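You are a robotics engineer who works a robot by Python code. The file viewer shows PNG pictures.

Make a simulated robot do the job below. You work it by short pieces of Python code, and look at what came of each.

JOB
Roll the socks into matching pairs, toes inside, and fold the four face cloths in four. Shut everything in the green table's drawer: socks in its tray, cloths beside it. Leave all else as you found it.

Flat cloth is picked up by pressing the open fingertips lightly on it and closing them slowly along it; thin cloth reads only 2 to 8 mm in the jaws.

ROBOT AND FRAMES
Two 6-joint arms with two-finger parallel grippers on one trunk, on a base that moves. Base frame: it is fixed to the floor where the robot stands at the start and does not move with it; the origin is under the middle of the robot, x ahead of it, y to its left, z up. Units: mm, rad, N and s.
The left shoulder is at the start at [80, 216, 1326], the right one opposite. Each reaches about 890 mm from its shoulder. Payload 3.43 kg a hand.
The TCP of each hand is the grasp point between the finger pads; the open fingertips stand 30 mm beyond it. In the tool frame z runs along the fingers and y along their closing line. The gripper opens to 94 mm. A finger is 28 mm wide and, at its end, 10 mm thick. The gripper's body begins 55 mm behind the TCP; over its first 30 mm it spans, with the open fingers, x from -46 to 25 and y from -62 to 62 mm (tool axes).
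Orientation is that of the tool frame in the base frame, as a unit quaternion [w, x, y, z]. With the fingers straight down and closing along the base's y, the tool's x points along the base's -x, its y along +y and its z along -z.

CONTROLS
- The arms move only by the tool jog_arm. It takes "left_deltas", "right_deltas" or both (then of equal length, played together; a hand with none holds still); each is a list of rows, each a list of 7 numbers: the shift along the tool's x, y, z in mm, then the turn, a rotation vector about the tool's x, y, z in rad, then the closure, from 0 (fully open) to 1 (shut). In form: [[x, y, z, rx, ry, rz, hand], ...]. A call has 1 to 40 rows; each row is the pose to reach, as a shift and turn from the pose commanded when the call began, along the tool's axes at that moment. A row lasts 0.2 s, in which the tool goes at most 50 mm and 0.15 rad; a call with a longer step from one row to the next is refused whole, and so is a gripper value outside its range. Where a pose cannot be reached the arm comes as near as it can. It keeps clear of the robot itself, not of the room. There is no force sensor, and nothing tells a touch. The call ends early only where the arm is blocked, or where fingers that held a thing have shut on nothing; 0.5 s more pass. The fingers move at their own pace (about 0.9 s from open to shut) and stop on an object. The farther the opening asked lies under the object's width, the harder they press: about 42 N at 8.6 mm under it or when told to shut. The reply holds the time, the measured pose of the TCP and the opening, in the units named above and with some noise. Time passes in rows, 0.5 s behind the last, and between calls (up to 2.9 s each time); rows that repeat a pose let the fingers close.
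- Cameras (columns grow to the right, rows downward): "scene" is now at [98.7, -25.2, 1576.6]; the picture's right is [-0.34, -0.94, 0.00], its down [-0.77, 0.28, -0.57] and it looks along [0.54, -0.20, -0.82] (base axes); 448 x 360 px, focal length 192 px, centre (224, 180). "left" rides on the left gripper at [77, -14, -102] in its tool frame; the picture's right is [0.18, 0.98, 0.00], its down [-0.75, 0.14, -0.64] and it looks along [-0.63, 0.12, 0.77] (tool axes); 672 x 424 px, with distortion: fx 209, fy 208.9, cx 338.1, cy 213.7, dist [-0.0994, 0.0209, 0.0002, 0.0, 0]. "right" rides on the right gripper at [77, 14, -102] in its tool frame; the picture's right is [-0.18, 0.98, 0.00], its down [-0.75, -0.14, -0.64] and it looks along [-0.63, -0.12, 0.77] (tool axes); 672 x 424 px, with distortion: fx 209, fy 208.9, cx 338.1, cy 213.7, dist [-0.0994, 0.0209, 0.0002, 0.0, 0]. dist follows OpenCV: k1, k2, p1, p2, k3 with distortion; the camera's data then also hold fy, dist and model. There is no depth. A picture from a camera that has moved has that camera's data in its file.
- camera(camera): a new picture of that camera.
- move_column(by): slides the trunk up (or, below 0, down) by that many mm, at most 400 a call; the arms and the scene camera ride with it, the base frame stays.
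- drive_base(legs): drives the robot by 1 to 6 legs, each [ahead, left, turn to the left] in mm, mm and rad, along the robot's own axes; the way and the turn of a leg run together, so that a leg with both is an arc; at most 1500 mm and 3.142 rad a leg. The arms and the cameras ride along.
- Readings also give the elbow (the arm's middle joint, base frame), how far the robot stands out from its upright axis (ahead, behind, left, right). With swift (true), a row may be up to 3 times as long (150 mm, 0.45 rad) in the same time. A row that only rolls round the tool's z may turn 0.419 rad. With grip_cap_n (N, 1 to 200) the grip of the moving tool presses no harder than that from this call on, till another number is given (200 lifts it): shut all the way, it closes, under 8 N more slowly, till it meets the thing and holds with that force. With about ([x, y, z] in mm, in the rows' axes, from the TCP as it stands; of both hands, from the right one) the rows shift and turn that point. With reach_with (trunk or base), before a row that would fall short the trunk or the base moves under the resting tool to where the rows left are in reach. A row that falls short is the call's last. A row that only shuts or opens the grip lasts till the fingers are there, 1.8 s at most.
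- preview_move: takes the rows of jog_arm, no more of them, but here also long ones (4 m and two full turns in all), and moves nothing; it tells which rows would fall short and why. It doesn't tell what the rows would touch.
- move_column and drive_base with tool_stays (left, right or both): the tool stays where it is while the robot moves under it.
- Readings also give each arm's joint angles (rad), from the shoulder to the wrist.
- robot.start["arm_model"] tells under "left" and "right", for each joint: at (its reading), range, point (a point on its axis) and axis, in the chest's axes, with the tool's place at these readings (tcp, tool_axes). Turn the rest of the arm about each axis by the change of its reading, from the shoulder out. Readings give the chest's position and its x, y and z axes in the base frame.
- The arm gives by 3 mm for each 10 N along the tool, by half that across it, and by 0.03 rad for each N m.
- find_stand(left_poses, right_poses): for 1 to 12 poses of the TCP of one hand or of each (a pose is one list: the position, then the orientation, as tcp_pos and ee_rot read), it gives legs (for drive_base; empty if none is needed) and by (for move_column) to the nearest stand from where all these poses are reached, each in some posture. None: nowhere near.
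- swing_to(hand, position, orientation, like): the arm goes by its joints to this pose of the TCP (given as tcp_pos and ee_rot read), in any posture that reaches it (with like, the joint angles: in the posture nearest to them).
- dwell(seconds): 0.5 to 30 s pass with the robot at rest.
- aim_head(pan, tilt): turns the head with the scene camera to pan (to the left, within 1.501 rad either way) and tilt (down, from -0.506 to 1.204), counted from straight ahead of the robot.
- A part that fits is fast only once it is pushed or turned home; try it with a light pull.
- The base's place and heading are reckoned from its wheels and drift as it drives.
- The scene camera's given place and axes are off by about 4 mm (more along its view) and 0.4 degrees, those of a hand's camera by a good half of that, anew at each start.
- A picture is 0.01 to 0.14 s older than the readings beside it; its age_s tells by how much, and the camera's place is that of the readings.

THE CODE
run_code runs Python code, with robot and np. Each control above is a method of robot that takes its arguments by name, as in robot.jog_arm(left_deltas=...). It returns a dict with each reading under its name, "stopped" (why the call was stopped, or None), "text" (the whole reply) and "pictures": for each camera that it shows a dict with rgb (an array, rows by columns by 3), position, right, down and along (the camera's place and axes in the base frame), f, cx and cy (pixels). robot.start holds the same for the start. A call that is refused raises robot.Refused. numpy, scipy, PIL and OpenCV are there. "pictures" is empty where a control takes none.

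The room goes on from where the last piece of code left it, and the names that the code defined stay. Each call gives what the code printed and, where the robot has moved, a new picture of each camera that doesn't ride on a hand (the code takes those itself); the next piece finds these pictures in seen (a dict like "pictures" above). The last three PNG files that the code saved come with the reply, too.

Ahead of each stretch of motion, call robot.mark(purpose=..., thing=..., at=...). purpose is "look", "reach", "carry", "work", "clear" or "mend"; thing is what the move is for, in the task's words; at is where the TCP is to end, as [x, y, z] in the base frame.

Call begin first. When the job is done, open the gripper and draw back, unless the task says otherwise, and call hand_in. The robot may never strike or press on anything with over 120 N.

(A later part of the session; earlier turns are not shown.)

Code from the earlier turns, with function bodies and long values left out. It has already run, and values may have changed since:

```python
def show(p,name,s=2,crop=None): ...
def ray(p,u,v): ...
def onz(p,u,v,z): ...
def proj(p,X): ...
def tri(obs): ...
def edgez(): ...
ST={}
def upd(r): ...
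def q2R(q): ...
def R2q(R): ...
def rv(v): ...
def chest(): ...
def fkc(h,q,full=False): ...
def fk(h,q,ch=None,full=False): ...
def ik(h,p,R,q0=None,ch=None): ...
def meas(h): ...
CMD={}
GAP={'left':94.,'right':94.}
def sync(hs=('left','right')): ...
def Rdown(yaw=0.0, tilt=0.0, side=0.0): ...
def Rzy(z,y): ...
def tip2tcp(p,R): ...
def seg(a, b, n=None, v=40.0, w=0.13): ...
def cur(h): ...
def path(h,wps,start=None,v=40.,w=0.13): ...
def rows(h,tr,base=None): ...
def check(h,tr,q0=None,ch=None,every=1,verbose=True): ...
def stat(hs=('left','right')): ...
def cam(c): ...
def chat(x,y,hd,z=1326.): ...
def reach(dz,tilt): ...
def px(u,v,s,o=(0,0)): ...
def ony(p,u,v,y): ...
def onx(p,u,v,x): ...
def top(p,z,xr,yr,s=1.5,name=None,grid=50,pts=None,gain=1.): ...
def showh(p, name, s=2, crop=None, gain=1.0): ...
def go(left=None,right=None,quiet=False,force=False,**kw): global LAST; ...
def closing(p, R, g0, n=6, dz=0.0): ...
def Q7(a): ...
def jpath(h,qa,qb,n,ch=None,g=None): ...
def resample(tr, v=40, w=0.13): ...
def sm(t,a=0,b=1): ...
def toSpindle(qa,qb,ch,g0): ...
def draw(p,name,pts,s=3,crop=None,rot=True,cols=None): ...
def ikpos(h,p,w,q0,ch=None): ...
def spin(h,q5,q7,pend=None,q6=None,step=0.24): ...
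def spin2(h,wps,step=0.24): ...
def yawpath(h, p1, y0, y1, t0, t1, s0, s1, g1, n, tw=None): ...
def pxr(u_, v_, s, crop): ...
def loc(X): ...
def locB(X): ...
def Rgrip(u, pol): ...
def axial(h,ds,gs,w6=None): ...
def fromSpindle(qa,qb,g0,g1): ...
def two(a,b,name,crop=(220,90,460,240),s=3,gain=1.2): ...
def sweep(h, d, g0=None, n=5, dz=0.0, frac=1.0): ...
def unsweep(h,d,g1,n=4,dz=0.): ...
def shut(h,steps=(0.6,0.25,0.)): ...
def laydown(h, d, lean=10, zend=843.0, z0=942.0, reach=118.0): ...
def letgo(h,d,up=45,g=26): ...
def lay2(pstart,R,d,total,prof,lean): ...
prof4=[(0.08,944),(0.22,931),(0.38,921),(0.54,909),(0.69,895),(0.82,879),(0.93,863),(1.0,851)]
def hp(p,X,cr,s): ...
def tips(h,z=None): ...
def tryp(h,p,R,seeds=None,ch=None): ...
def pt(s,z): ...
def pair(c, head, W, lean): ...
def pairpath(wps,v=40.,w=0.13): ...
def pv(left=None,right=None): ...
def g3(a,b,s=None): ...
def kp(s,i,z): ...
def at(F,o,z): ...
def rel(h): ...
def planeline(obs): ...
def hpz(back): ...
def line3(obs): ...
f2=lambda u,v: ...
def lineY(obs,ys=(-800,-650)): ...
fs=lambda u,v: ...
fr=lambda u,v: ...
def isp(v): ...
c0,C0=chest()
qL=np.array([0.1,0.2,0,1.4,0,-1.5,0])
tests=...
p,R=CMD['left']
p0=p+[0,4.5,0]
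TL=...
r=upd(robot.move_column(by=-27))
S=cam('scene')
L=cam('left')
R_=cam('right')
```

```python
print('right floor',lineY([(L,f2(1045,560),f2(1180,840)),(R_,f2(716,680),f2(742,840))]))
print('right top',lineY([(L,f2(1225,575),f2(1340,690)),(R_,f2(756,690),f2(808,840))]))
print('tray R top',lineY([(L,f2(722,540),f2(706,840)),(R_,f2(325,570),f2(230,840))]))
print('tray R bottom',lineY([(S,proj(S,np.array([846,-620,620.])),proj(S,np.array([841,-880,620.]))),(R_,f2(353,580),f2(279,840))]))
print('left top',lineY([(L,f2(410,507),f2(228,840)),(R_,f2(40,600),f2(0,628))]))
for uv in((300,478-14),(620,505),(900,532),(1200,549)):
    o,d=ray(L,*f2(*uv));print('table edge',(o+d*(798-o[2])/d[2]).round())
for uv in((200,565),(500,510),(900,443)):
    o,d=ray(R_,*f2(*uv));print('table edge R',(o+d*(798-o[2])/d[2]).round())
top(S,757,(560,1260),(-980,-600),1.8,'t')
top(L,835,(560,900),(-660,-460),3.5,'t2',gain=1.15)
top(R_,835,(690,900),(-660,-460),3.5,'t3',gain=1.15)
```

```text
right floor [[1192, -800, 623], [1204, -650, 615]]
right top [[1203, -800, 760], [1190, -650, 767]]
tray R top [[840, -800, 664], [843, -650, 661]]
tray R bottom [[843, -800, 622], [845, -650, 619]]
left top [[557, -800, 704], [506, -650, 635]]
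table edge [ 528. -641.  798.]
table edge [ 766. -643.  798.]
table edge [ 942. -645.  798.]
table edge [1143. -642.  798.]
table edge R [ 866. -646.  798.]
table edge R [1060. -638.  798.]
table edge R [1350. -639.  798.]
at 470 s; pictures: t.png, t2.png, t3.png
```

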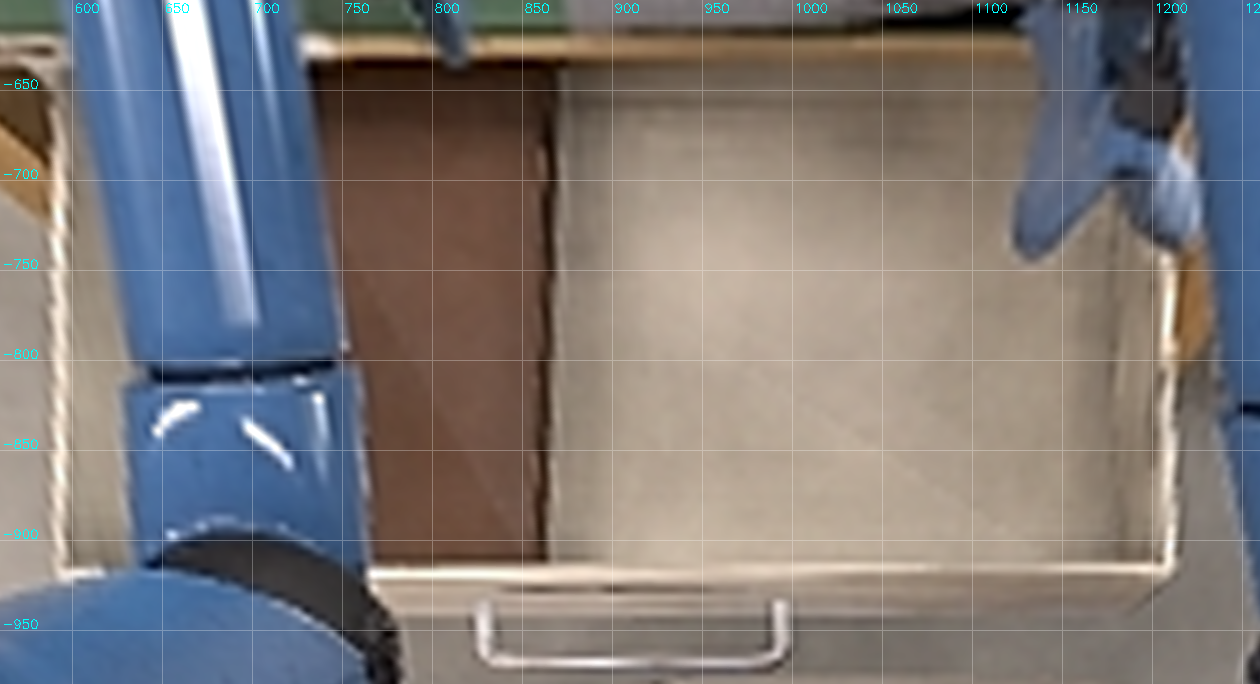

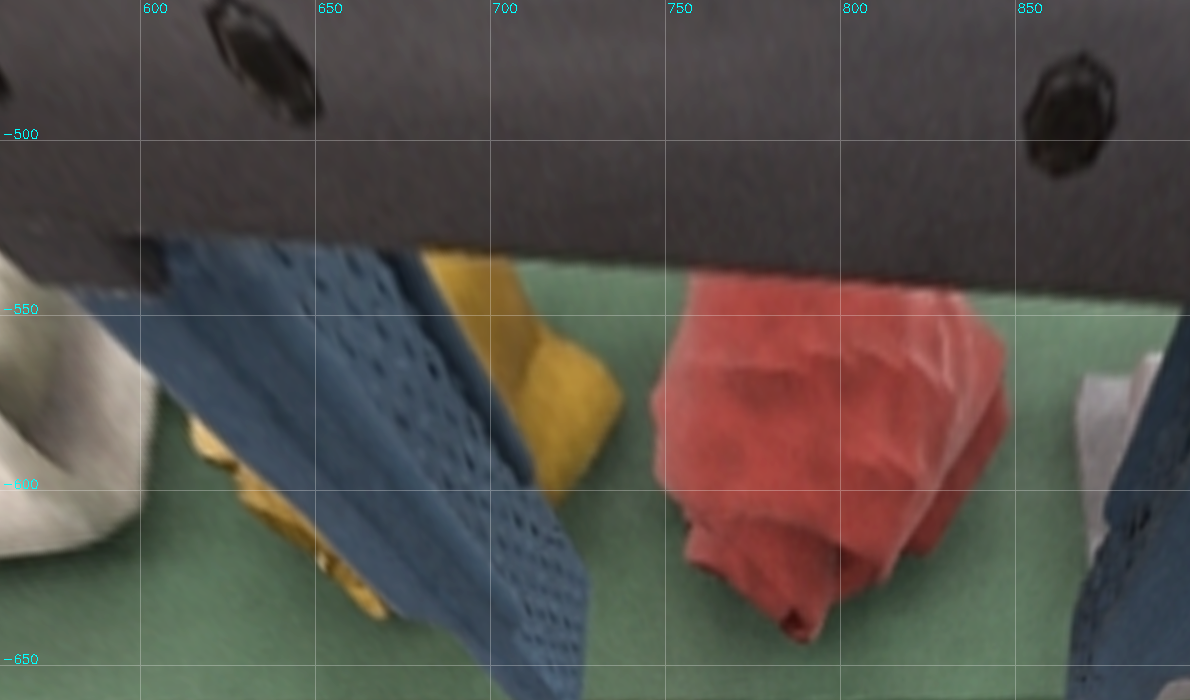

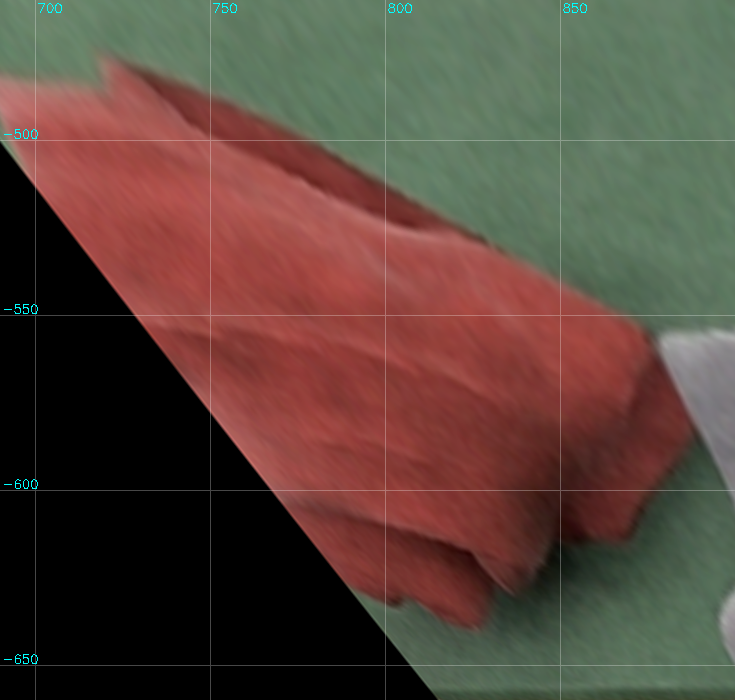

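```python
robot.mark(purpose='carry',thing='blue face cloth: lay it folded in four in the drawer, beside the tray',at=[1106,-701,669])
FZ=620
profD=[(a,z-802+FZ) for a,z in prof4]
TR=path('right',[([1075,-728,900],Rdown(93),0),([975,-724,830],Rdown(96),0),([925,-708,792],Rdown(97),0),([916,-701,778],Rdown(97),0,1)])
TR+=lay2(TR[-1][0],Rdown(97),[1,0,0],190,profD,10)
TL=path('left',[([785,-640,940],Rdown(88),94,4),([788,-590,925],Rdown(88),94,3)])
check('right',TR);t_=pv(TL,TR);print(t_)
if 'every row' in t_:
    go(left=TL,right=TR)
    S=cam('scene');L=cam('left');R_=cam('right')
    showh(R_,'h',3,(180,0,560,260),1.2);showh(L,'h2',3,(160,0,520,260),1.15)
    top(S,630,(860,1260),(-900,-560),2.5,'t')
```

```text
right n 18 maxerr 0.0 at 9 min [-0.71  0.12  0.63 -0.   -1.94  0.02] max [-0.27  0.54  1.81  0.21 -0.94  0.59] end [-0.27  0.35  0.63  0.21 -0.94  0.02] maxstep 0.22
every row is in reach
left [ 788.6 -589.9  924.4] err [ 0.6  0.1 -0.6] rot 0.003 gap 93.6 q [ 0.058  0.41   1.401  0.002 -1.81  -0.087]
right [1106.9 -701.2  668. ] err [ 0.9 -0.2 -1. ] rot 0.007 gap 8.7 q [-0.267  0.347  0.627  0.206 -0.942  0.023]
t 474.5 chest [1030.5, -1165.5, 1407.6]
at 475 s; pictures: scene, h.png, h2.png, t.png
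```

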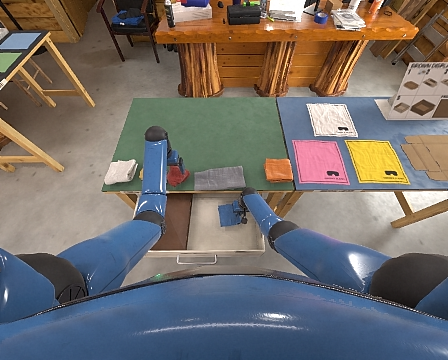

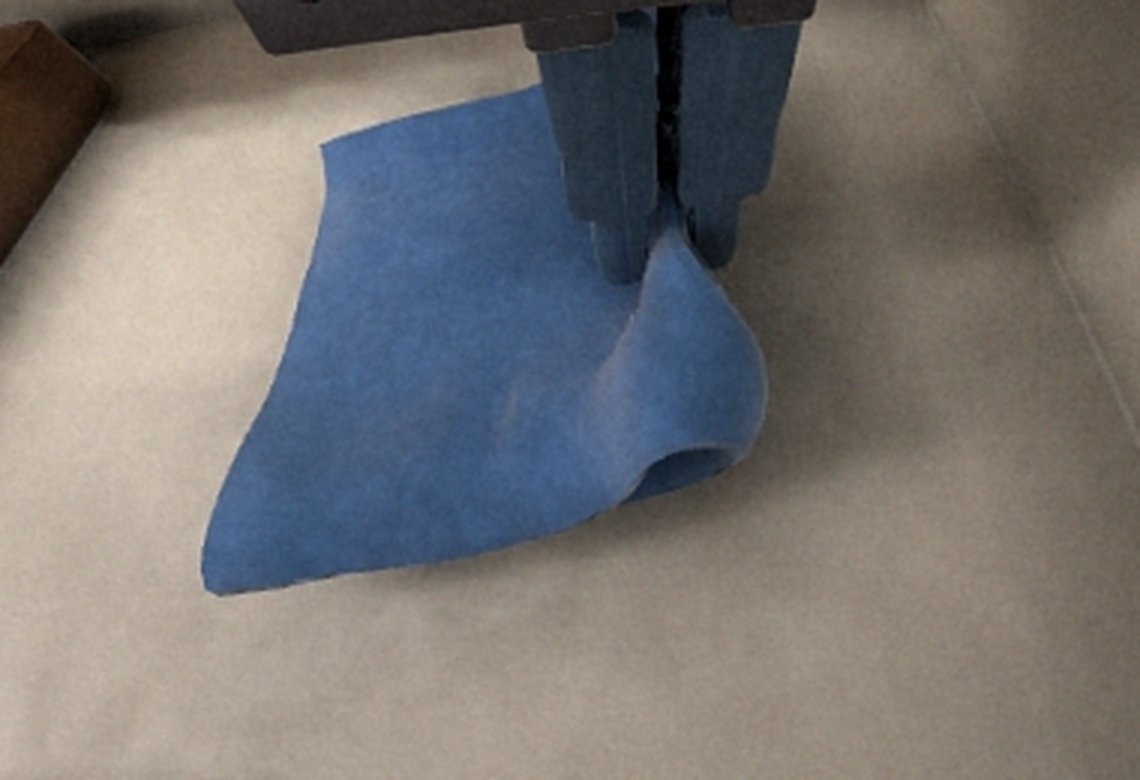

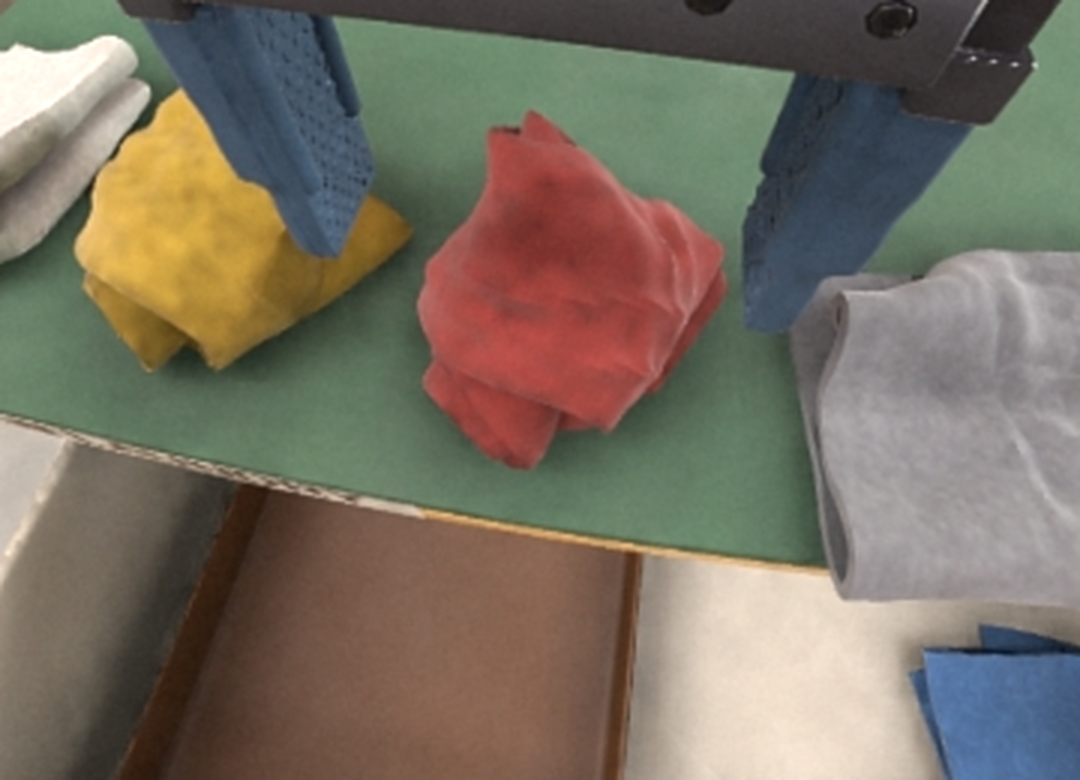

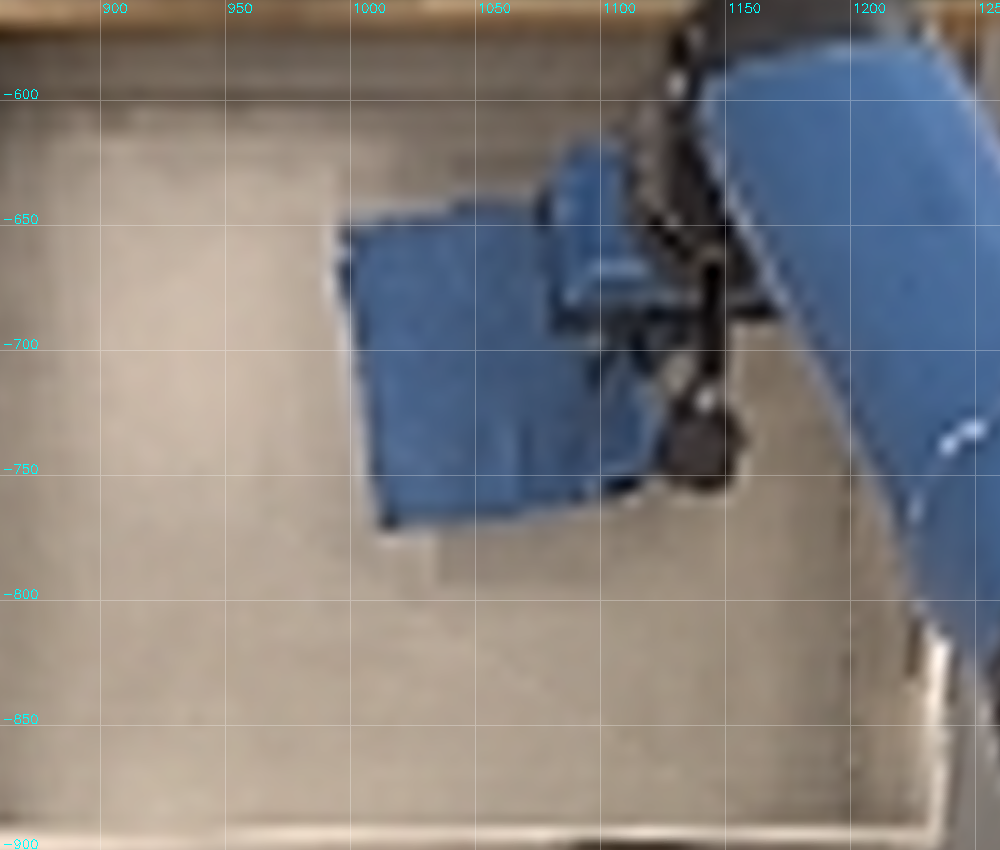

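```python
showh(L,'h2',7,(90,0,240,70),1.3)
top(L,628,(940,1180),(-800,-600),4,'t2',gain=1.2)
top(R_,628,(940,1180),(-800,-600),4,'t3',gain=1.5)
```

```text
at 475 s; pictures: h2.png, t2.png, t3.png
```

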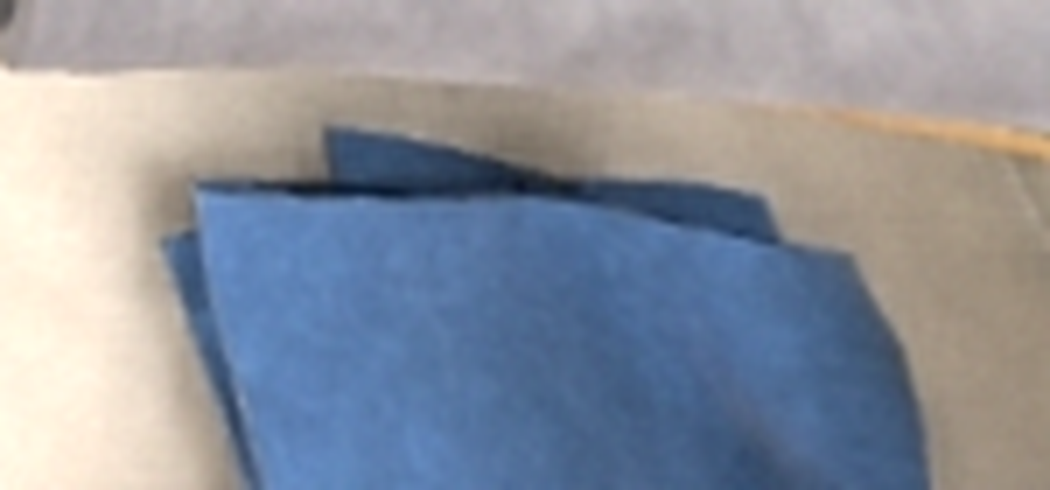

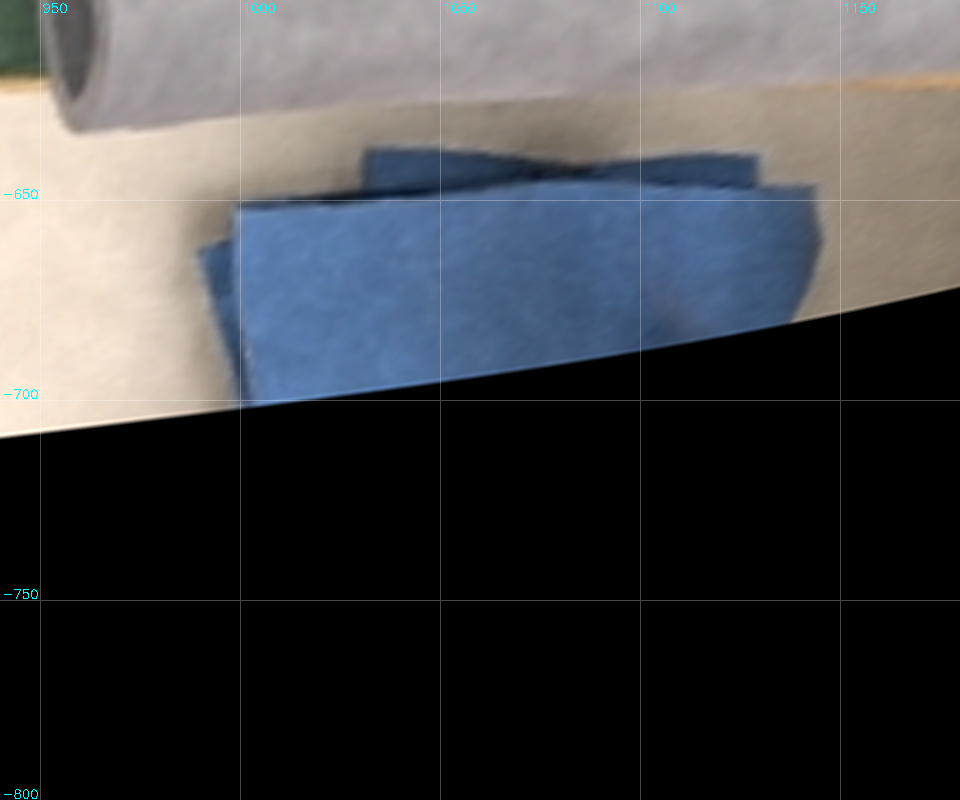

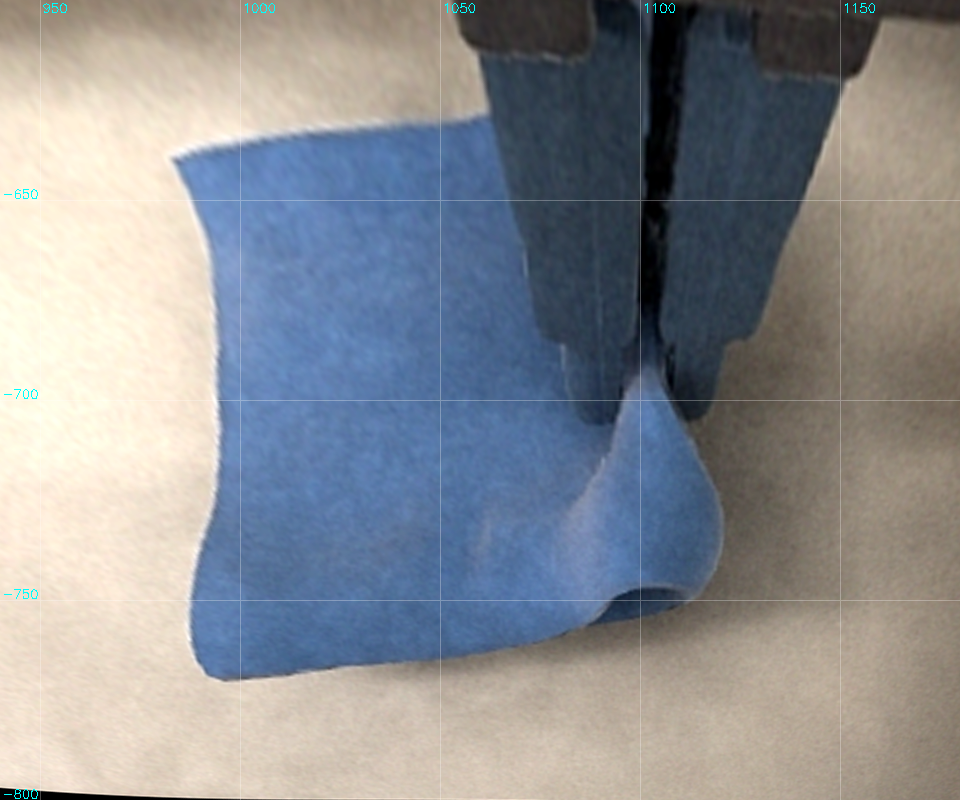

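```python
robot.mark(purpose='mend',thing='blue face cloth: lay it the other way so its edges meet',at=[886,-701,669])
TR=path('right',[([1100,-702,700],Rdown(95,0,7),0,1),([1090,-703,742],Rdown(91,0,3),0,1),([1078,-702,780],Rdown(87),0,1)])
TR+=lay2(TR[-1][0],Rdown(87),[-1,0,0],194,profD,10)
check('right',TR);t_=pv(None,TR);print(t_)
if 'every row' in t_:
    go(right=TR)
    S=cam('scene');L=cam('left');R_=cam('right')
    showh(R_,'h',3,(130,0,510,260),1.3)
    top(L,628,(820,1060),(-800,-600),4,'t2',gain=1.2)
    top(S,630,(800,1200),(-900,-560),2.5,'t')
```

```text
right n 11 maxerr 69.8 at 10 min [-0.8   0.2   0.22 -0.14 -1.45  0.16] max [-0.31  0.69  1.25  0.13 -0.82  0.93] end [-0.8   0.66  0.22 -0.14 -0.82  0.93] maxstep 0.32
right hand would fall short: row 8, 9, 10, 11 (row 8: the arm is stretched; short by 23.0 mm and 0.017 rad; no clear posture reaches the last pose from here; it does with the base 71.0 mm ahead and 71.0 to the left and the trunk moved by -150.0; with reach_with the robot looks for a place from which the rows are in reach)
at 475 s; pictures: scene
```

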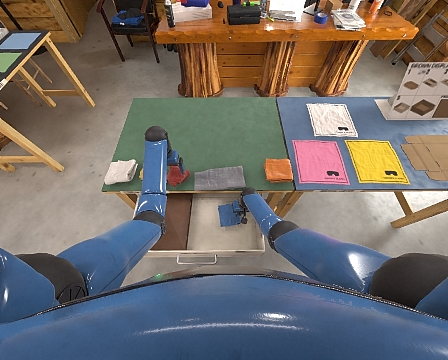

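```python
robot.mark(purpose='mend',thing='blue face cloth: turn it and lay it again so its edges meet',at=[1106,-840,669])
TR=path('right',[([1098,-704,700],Rdown(97,0,7),0,1),([1086,-714,742],Rdown(99,0,3),0,1),([1070,-735,782],Rdown(108),0,1),([1020,-785,800],Rdown(180),0,5),([950,-822,798],Rdown(250),0,5),([920,-838,780],Rdown(266.5),0,2)])
T2=lay2(TR[-1][0],Rdown(266.5),[1,0,0],186,profD,10)
check('right',TR+T2);t_=pv(None,TR+T2);print(t_)
```

```text
right n 23 maxerr 0.0 at 0 min [-0.92 -0.1   0.88 -0.   -1.55 -2.77] max [-0.31  0.26  1.49  0.18 -1.06  0.21] end [-0.4  -0.1   1.22  0.18 -1.06 -2.77] maxstep 0.26
every row is in reach
at 475 s; pictures: scene
```

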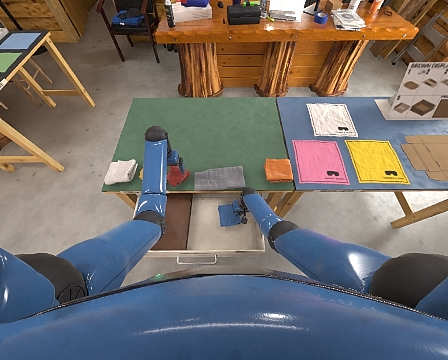

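```python
go(right=TR,swift=True)
Rh=cam('right');showh(Rh,'h0',3,(180,0,560,260),1.3)
go(right=T2)
S=cam('scene');L=cam('left');R_=cam('right')
showh(R_,'h',3,(130,0,510,260),1.3)
top(S,630,(860,1260),(-940,-620),2.5,'t')
```

```text
right [ 921.1 -838.4  779.7] err [ 1.1 -0.4 -0.3] rot 0.004 gap 8.4 q [-0.92   0.168  1.293  0.003 -1.459 -2.164]
t 478.0 chest [1030.2, -1165.7, 1407.6]
right [1108.  -838.1  668.5] err [ 2.  -0.1 -0.5] rot 0.006 gap 8.4 q [-0.4   -0.103  1.22   0.18  -1.054 -2.772]
t 481.6 chest [1030.6, -1165.7, 1407.6]
at 482 s; pictures: scene, h0.png, h.png, t.png
```

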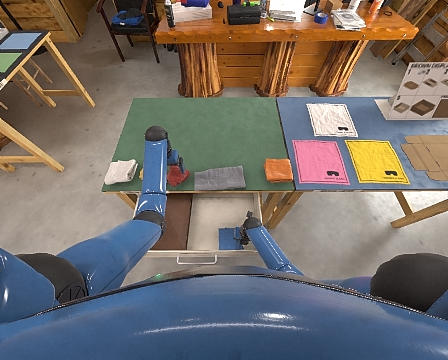

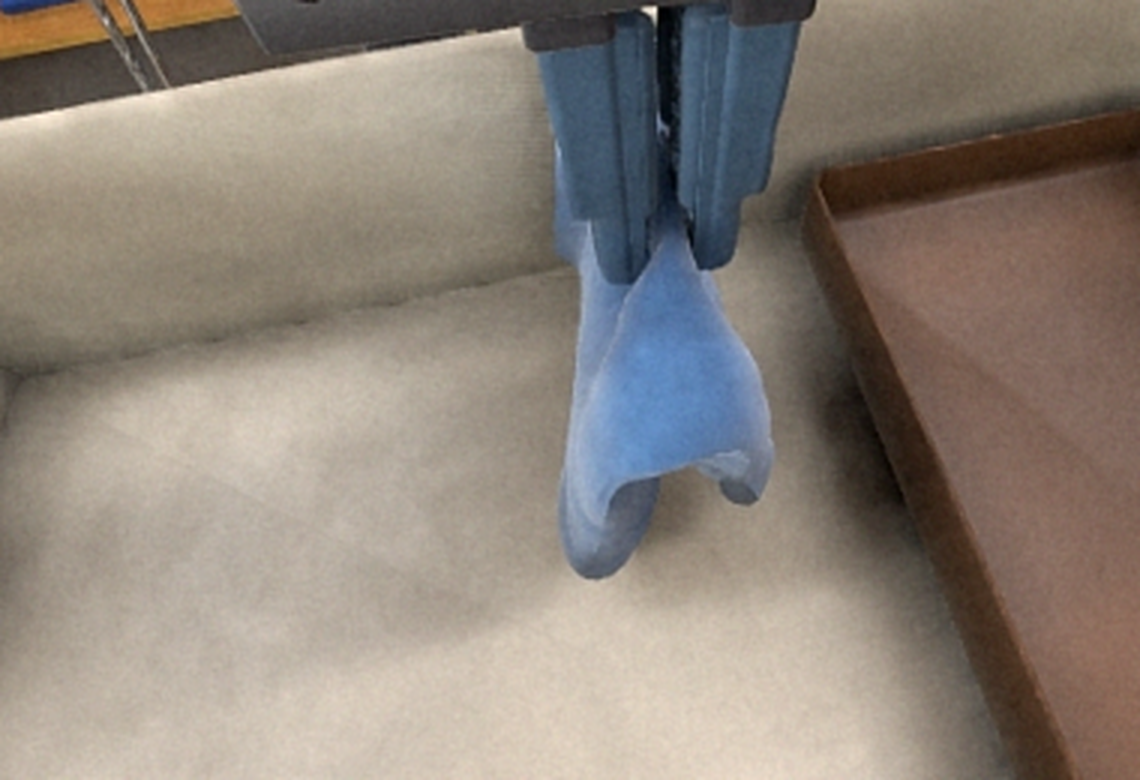

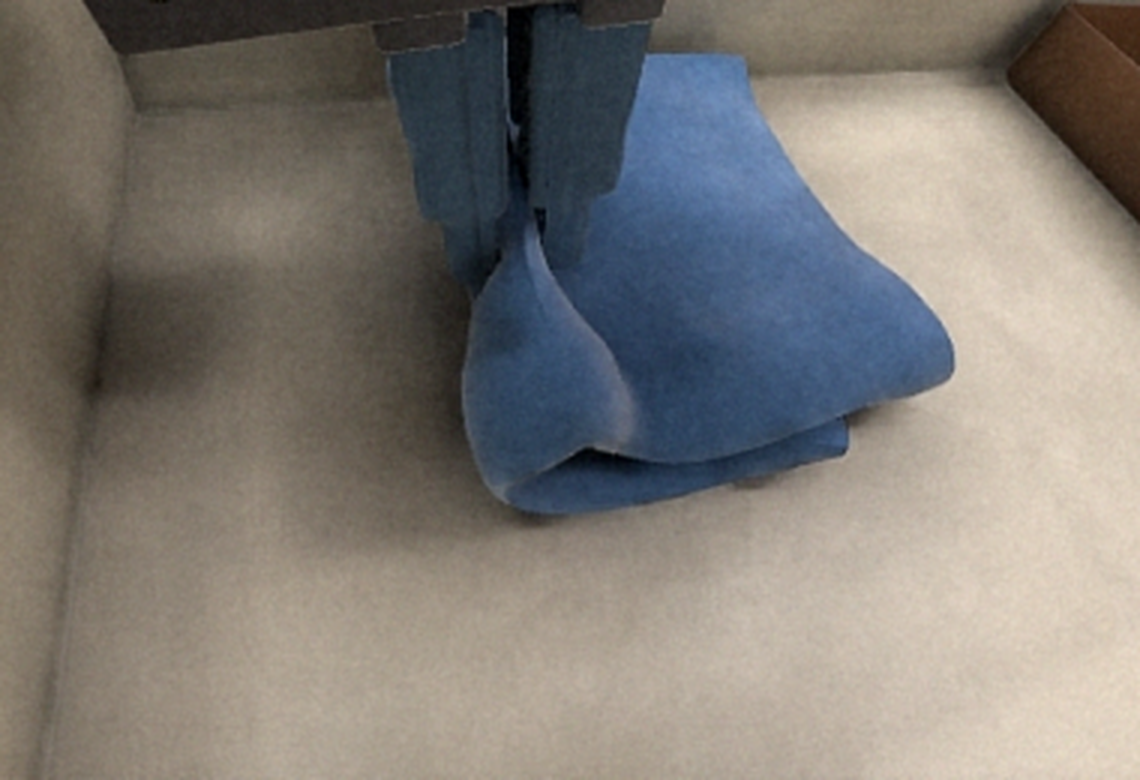

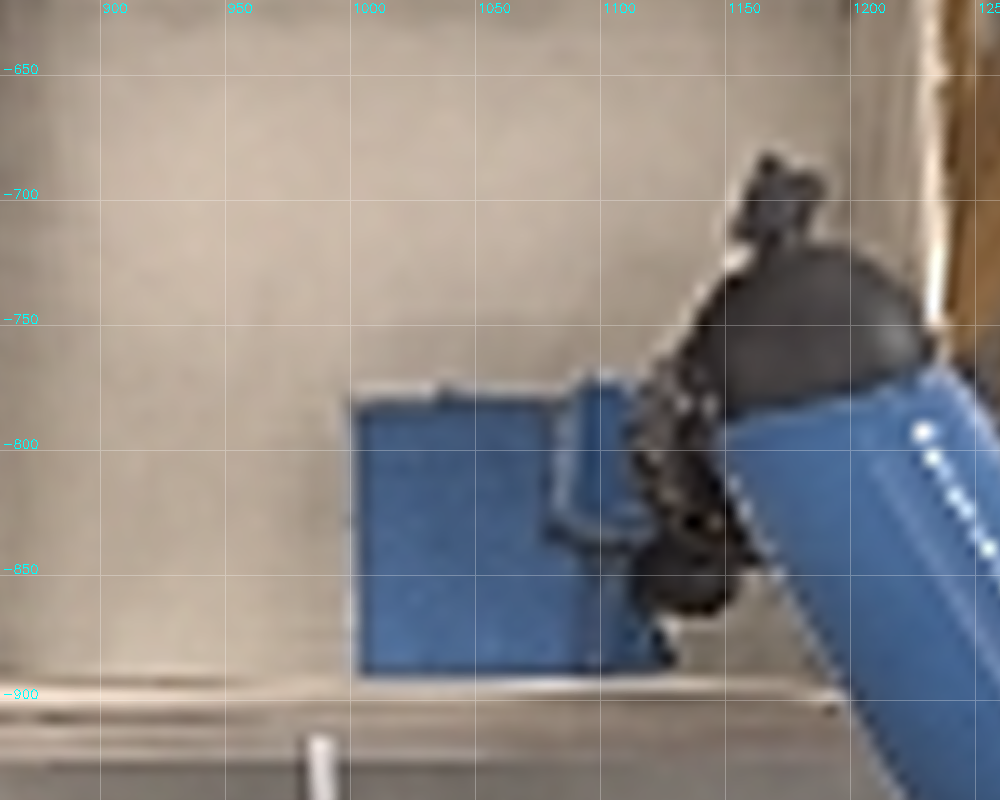

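```python
p,R=CMD['right']
T=[(p+[3,0,1],R,14.),(p+[5,0,6],Rdown(267,0,-8),22.),(p+[5,0,20],Rdown(268,0,-4),22.),(p+[4,0,34],Rdown(269,0,0),14.)]
print(R[:,2].round(2),Rdown(267,0,-8)[:,2].round(2))
go(right=T)
S=cam('scene');R_=cam('right')
showh(R_,'h',3,(130,0,510,260),1.4)
top(S,630,(860,1260),(-940,-620),2.5,'t')
top(R_,635,(940,1200),(-940,-720),4,'t2',gain=1.5,pts=tips('right'))
```

```text
[-0.17  0.   -0.98] [-0.14  0.01 -0.99]
right [1111.4 -838.3  702.7] err [ 1.4 -0.3 -0.3] rot 0.006 gap 14.1 q [-0.503 -0.122  1.37   0.    -1.248 -2.62 ]
t 483.0 chest [1030.6, -1165.7, 1407.6]
at 483 s; pictures: scene, h.png, t.png, t2.png
```

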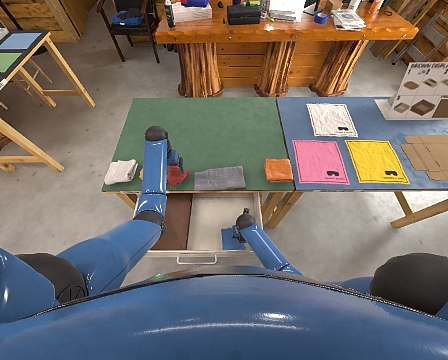

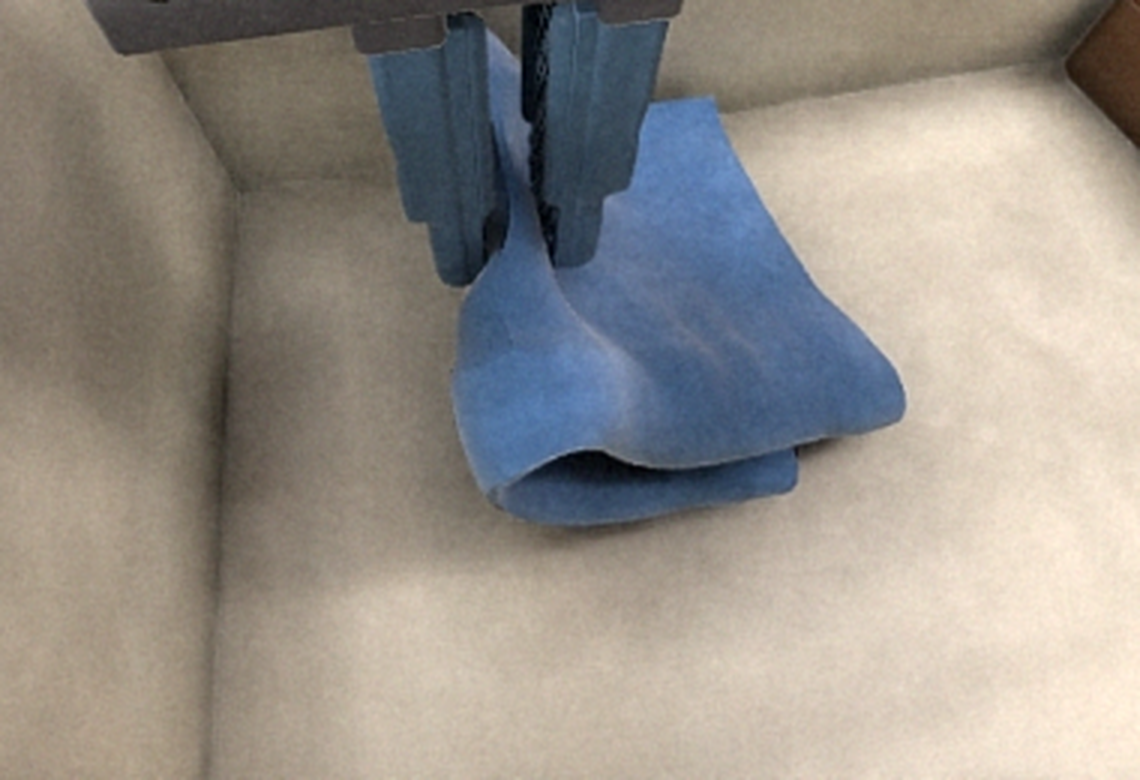

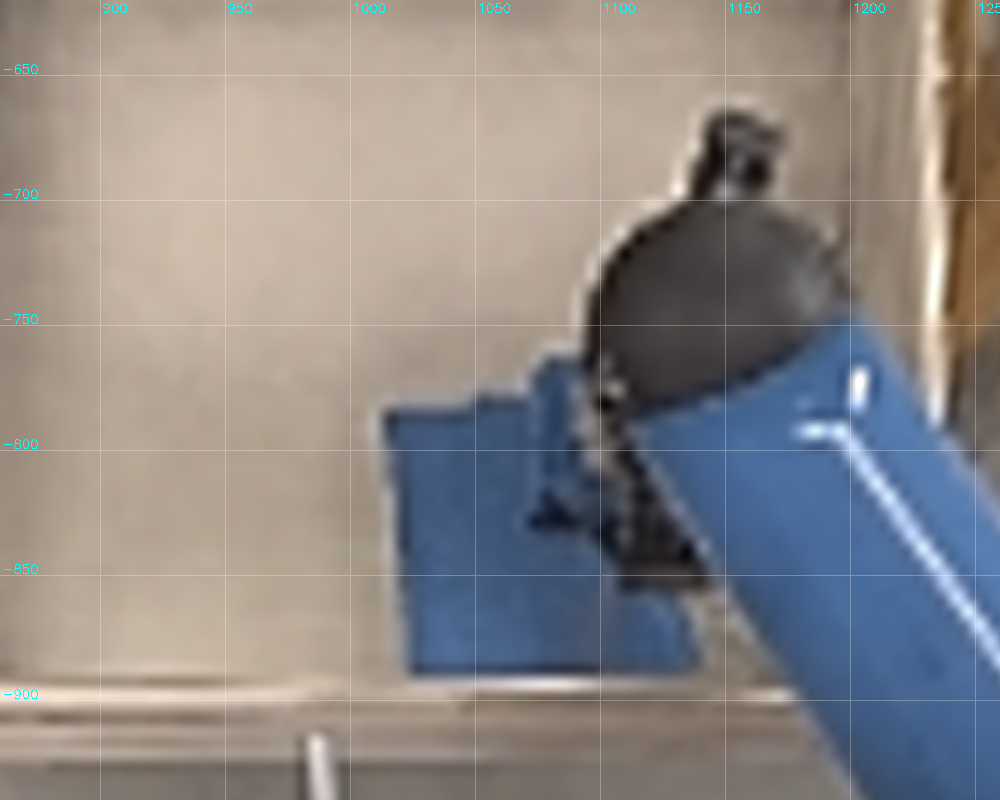

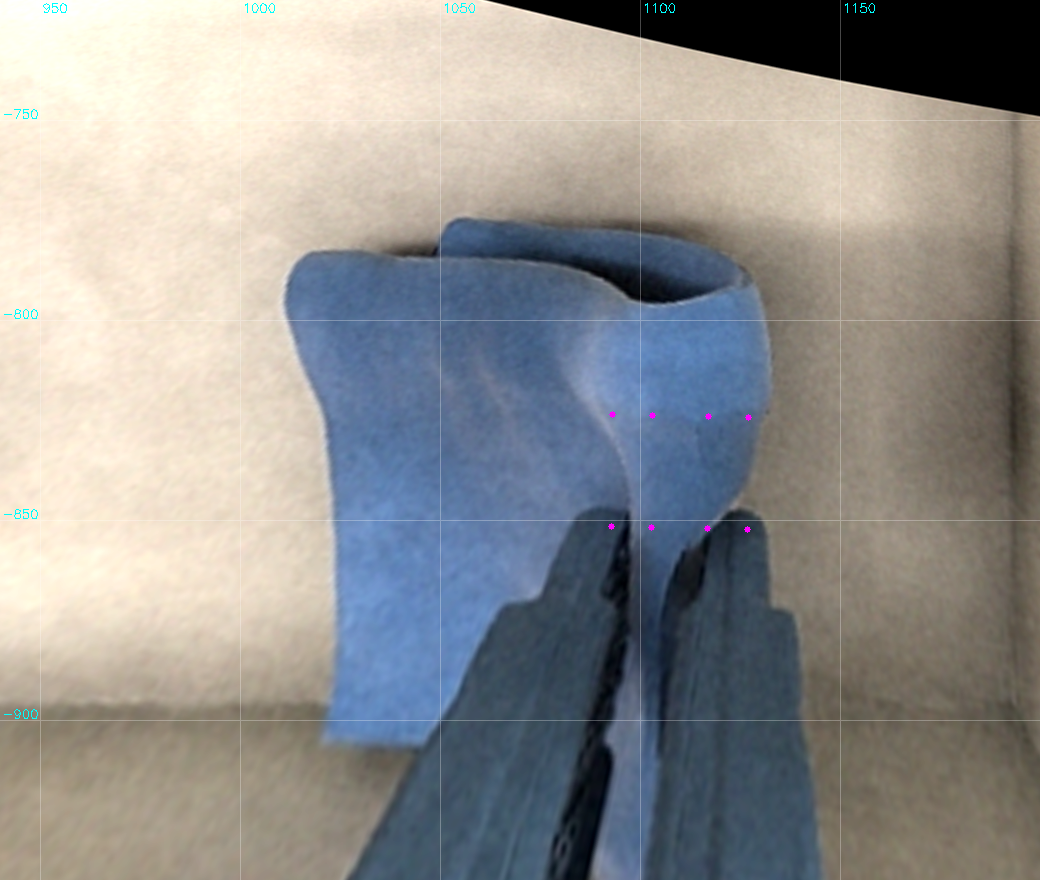

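```python
p,R=CMD['right']
T=[(p+[2,0,-4],R,30.),(p+[7,0,-5],Rdown(269,0,3),48.),(p+[10,0,2],Rdown(269,0,6),54.),(p+[10,0,12],Rdown(269,0,8),54.)]
go(right=T)
S=cam('scene');R_=cam('right')
showh(R_,'h',3,(130,0,510,260),1.4)
top(S,630,(860,1260),(-940,-620),2.5,'t')
top(R_,635,(940,1200),(-940,-720),4,'t2',gain=1.5,pts=tips('right'))
```

```text
right [1121.3 -838.5  715.1] err [ 1.3 -0.5  0.1] rot 0.002 gap 53.4 q [-0.557 -0.108  1.393 -0.12  -1.361 -2.539]
t 484.3 chest [1030.5, -1165.7, 1407.6]
at 484 s; pictures: scene, h.png, t.png, t2.png
```

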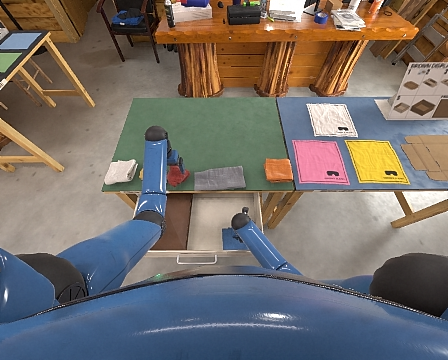

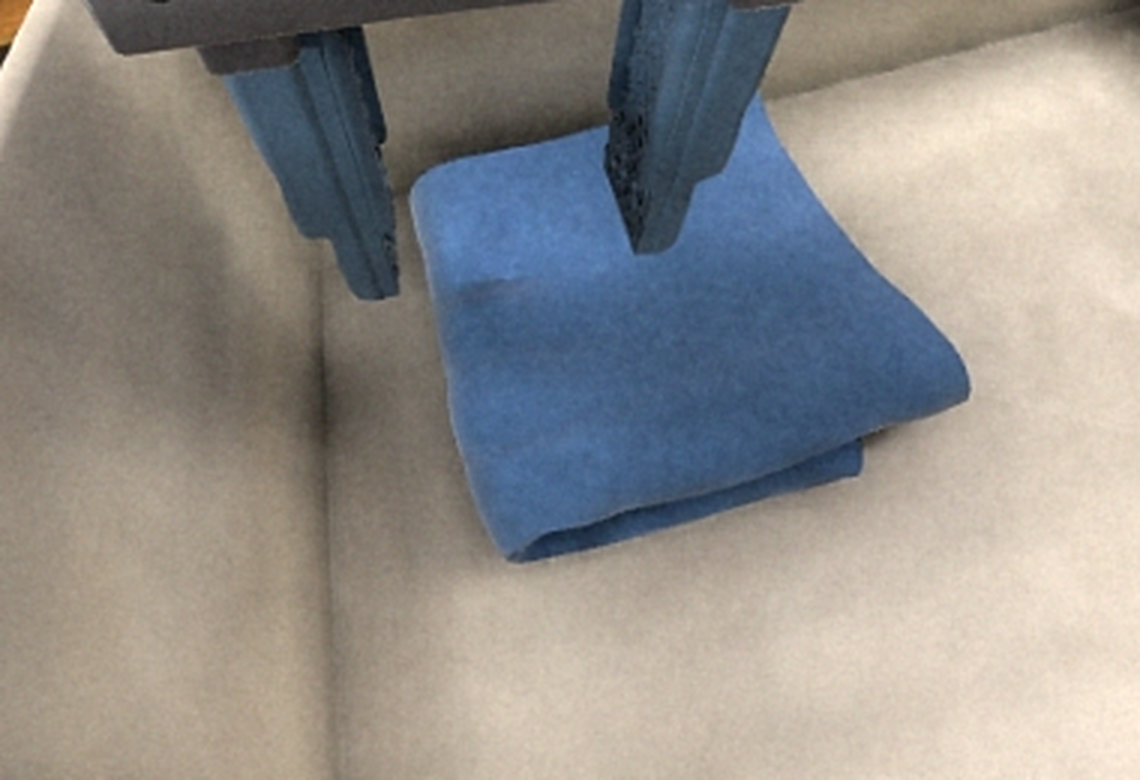

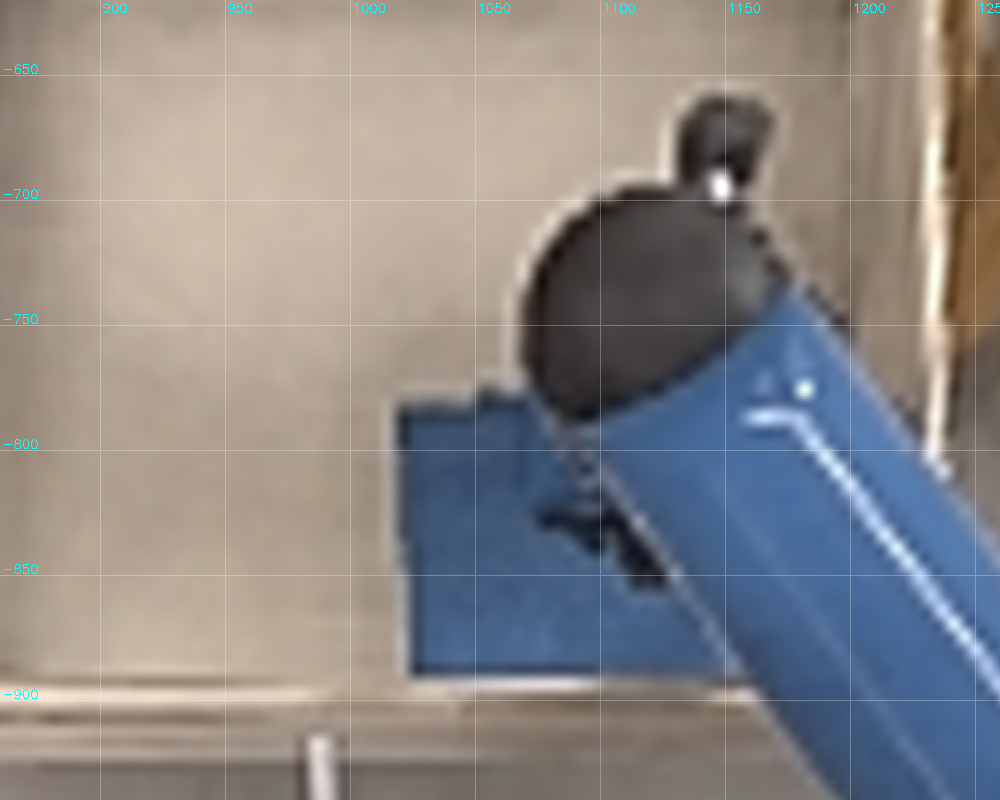

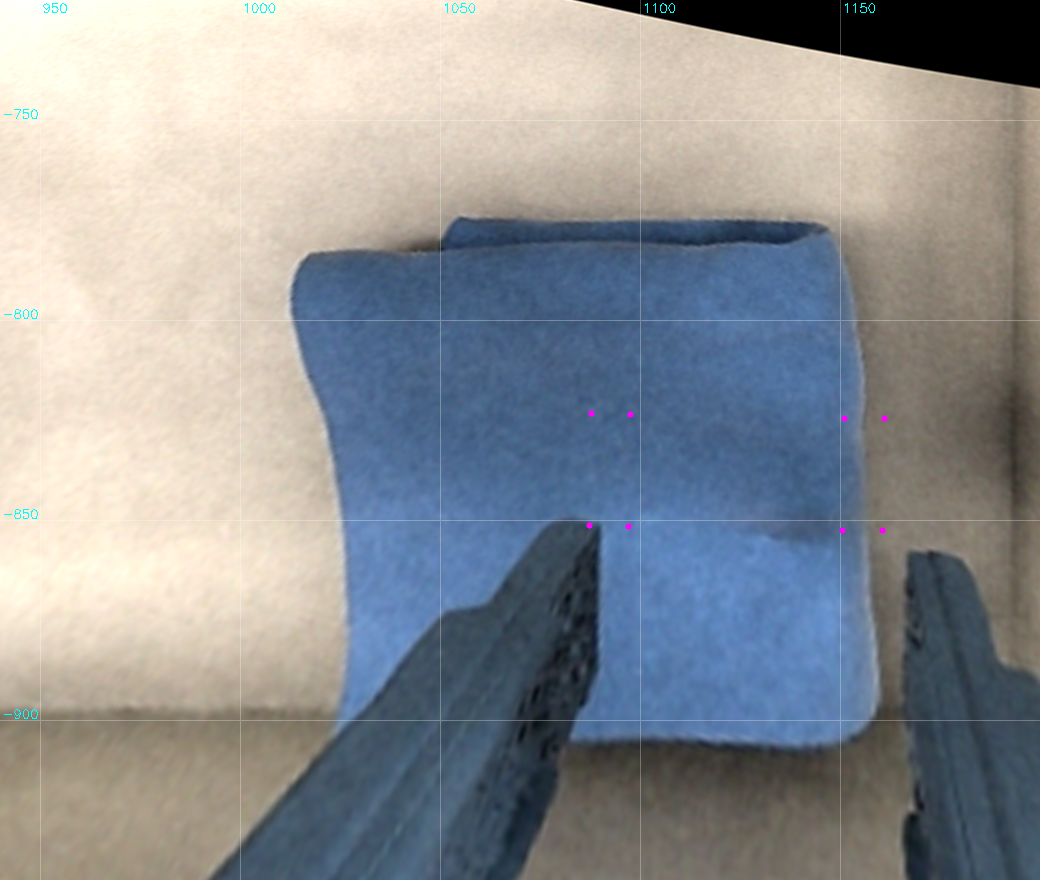

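```python
RR=Rdown(269,0,20);print(RR[:,2].round(2))
def tp(x,y,z,R): return np.array([x,y,z],float)-R[:,2]*30
T=path('right',[(tp(1132,-838,672,Rdown(269,0,15)),Rdown(269,0,15),20,1),(tp(1136,-838,658,RR),RR,2,2),(tp(1138,-838,643,RR),RR,2,2),(tp(1164,-838,642.5,RR),RR,2,4),(tp(1162,-838,672,RR),RR,2,2)])
t_=pv(None,T);print(t_)
if 'every row' in t_:
    go(right=T)
    S=cam('scene');R_=cam('right')
    showh(R_,'h',3,(60,0,440,260),1.4)
    top(R_,635,(940,1200),(-940,-720),4,'t2',gain=1.5,pts=tips('right'))
```

```text
[ 0.34 -0.01 -0.94]
every row is in reach
right [1153.3 -838.5  700.5] err [ 1.6 -0.7  0.3] rot 0.006 gap 2.7 q [-0.579 -0.058  1.255 -0.286 -1.408 -2.47 ]
t 486.9 chest [1030.5, -1165.8, 1407.6]
at 487 s; pictures: scene, h.png, t2.png
```

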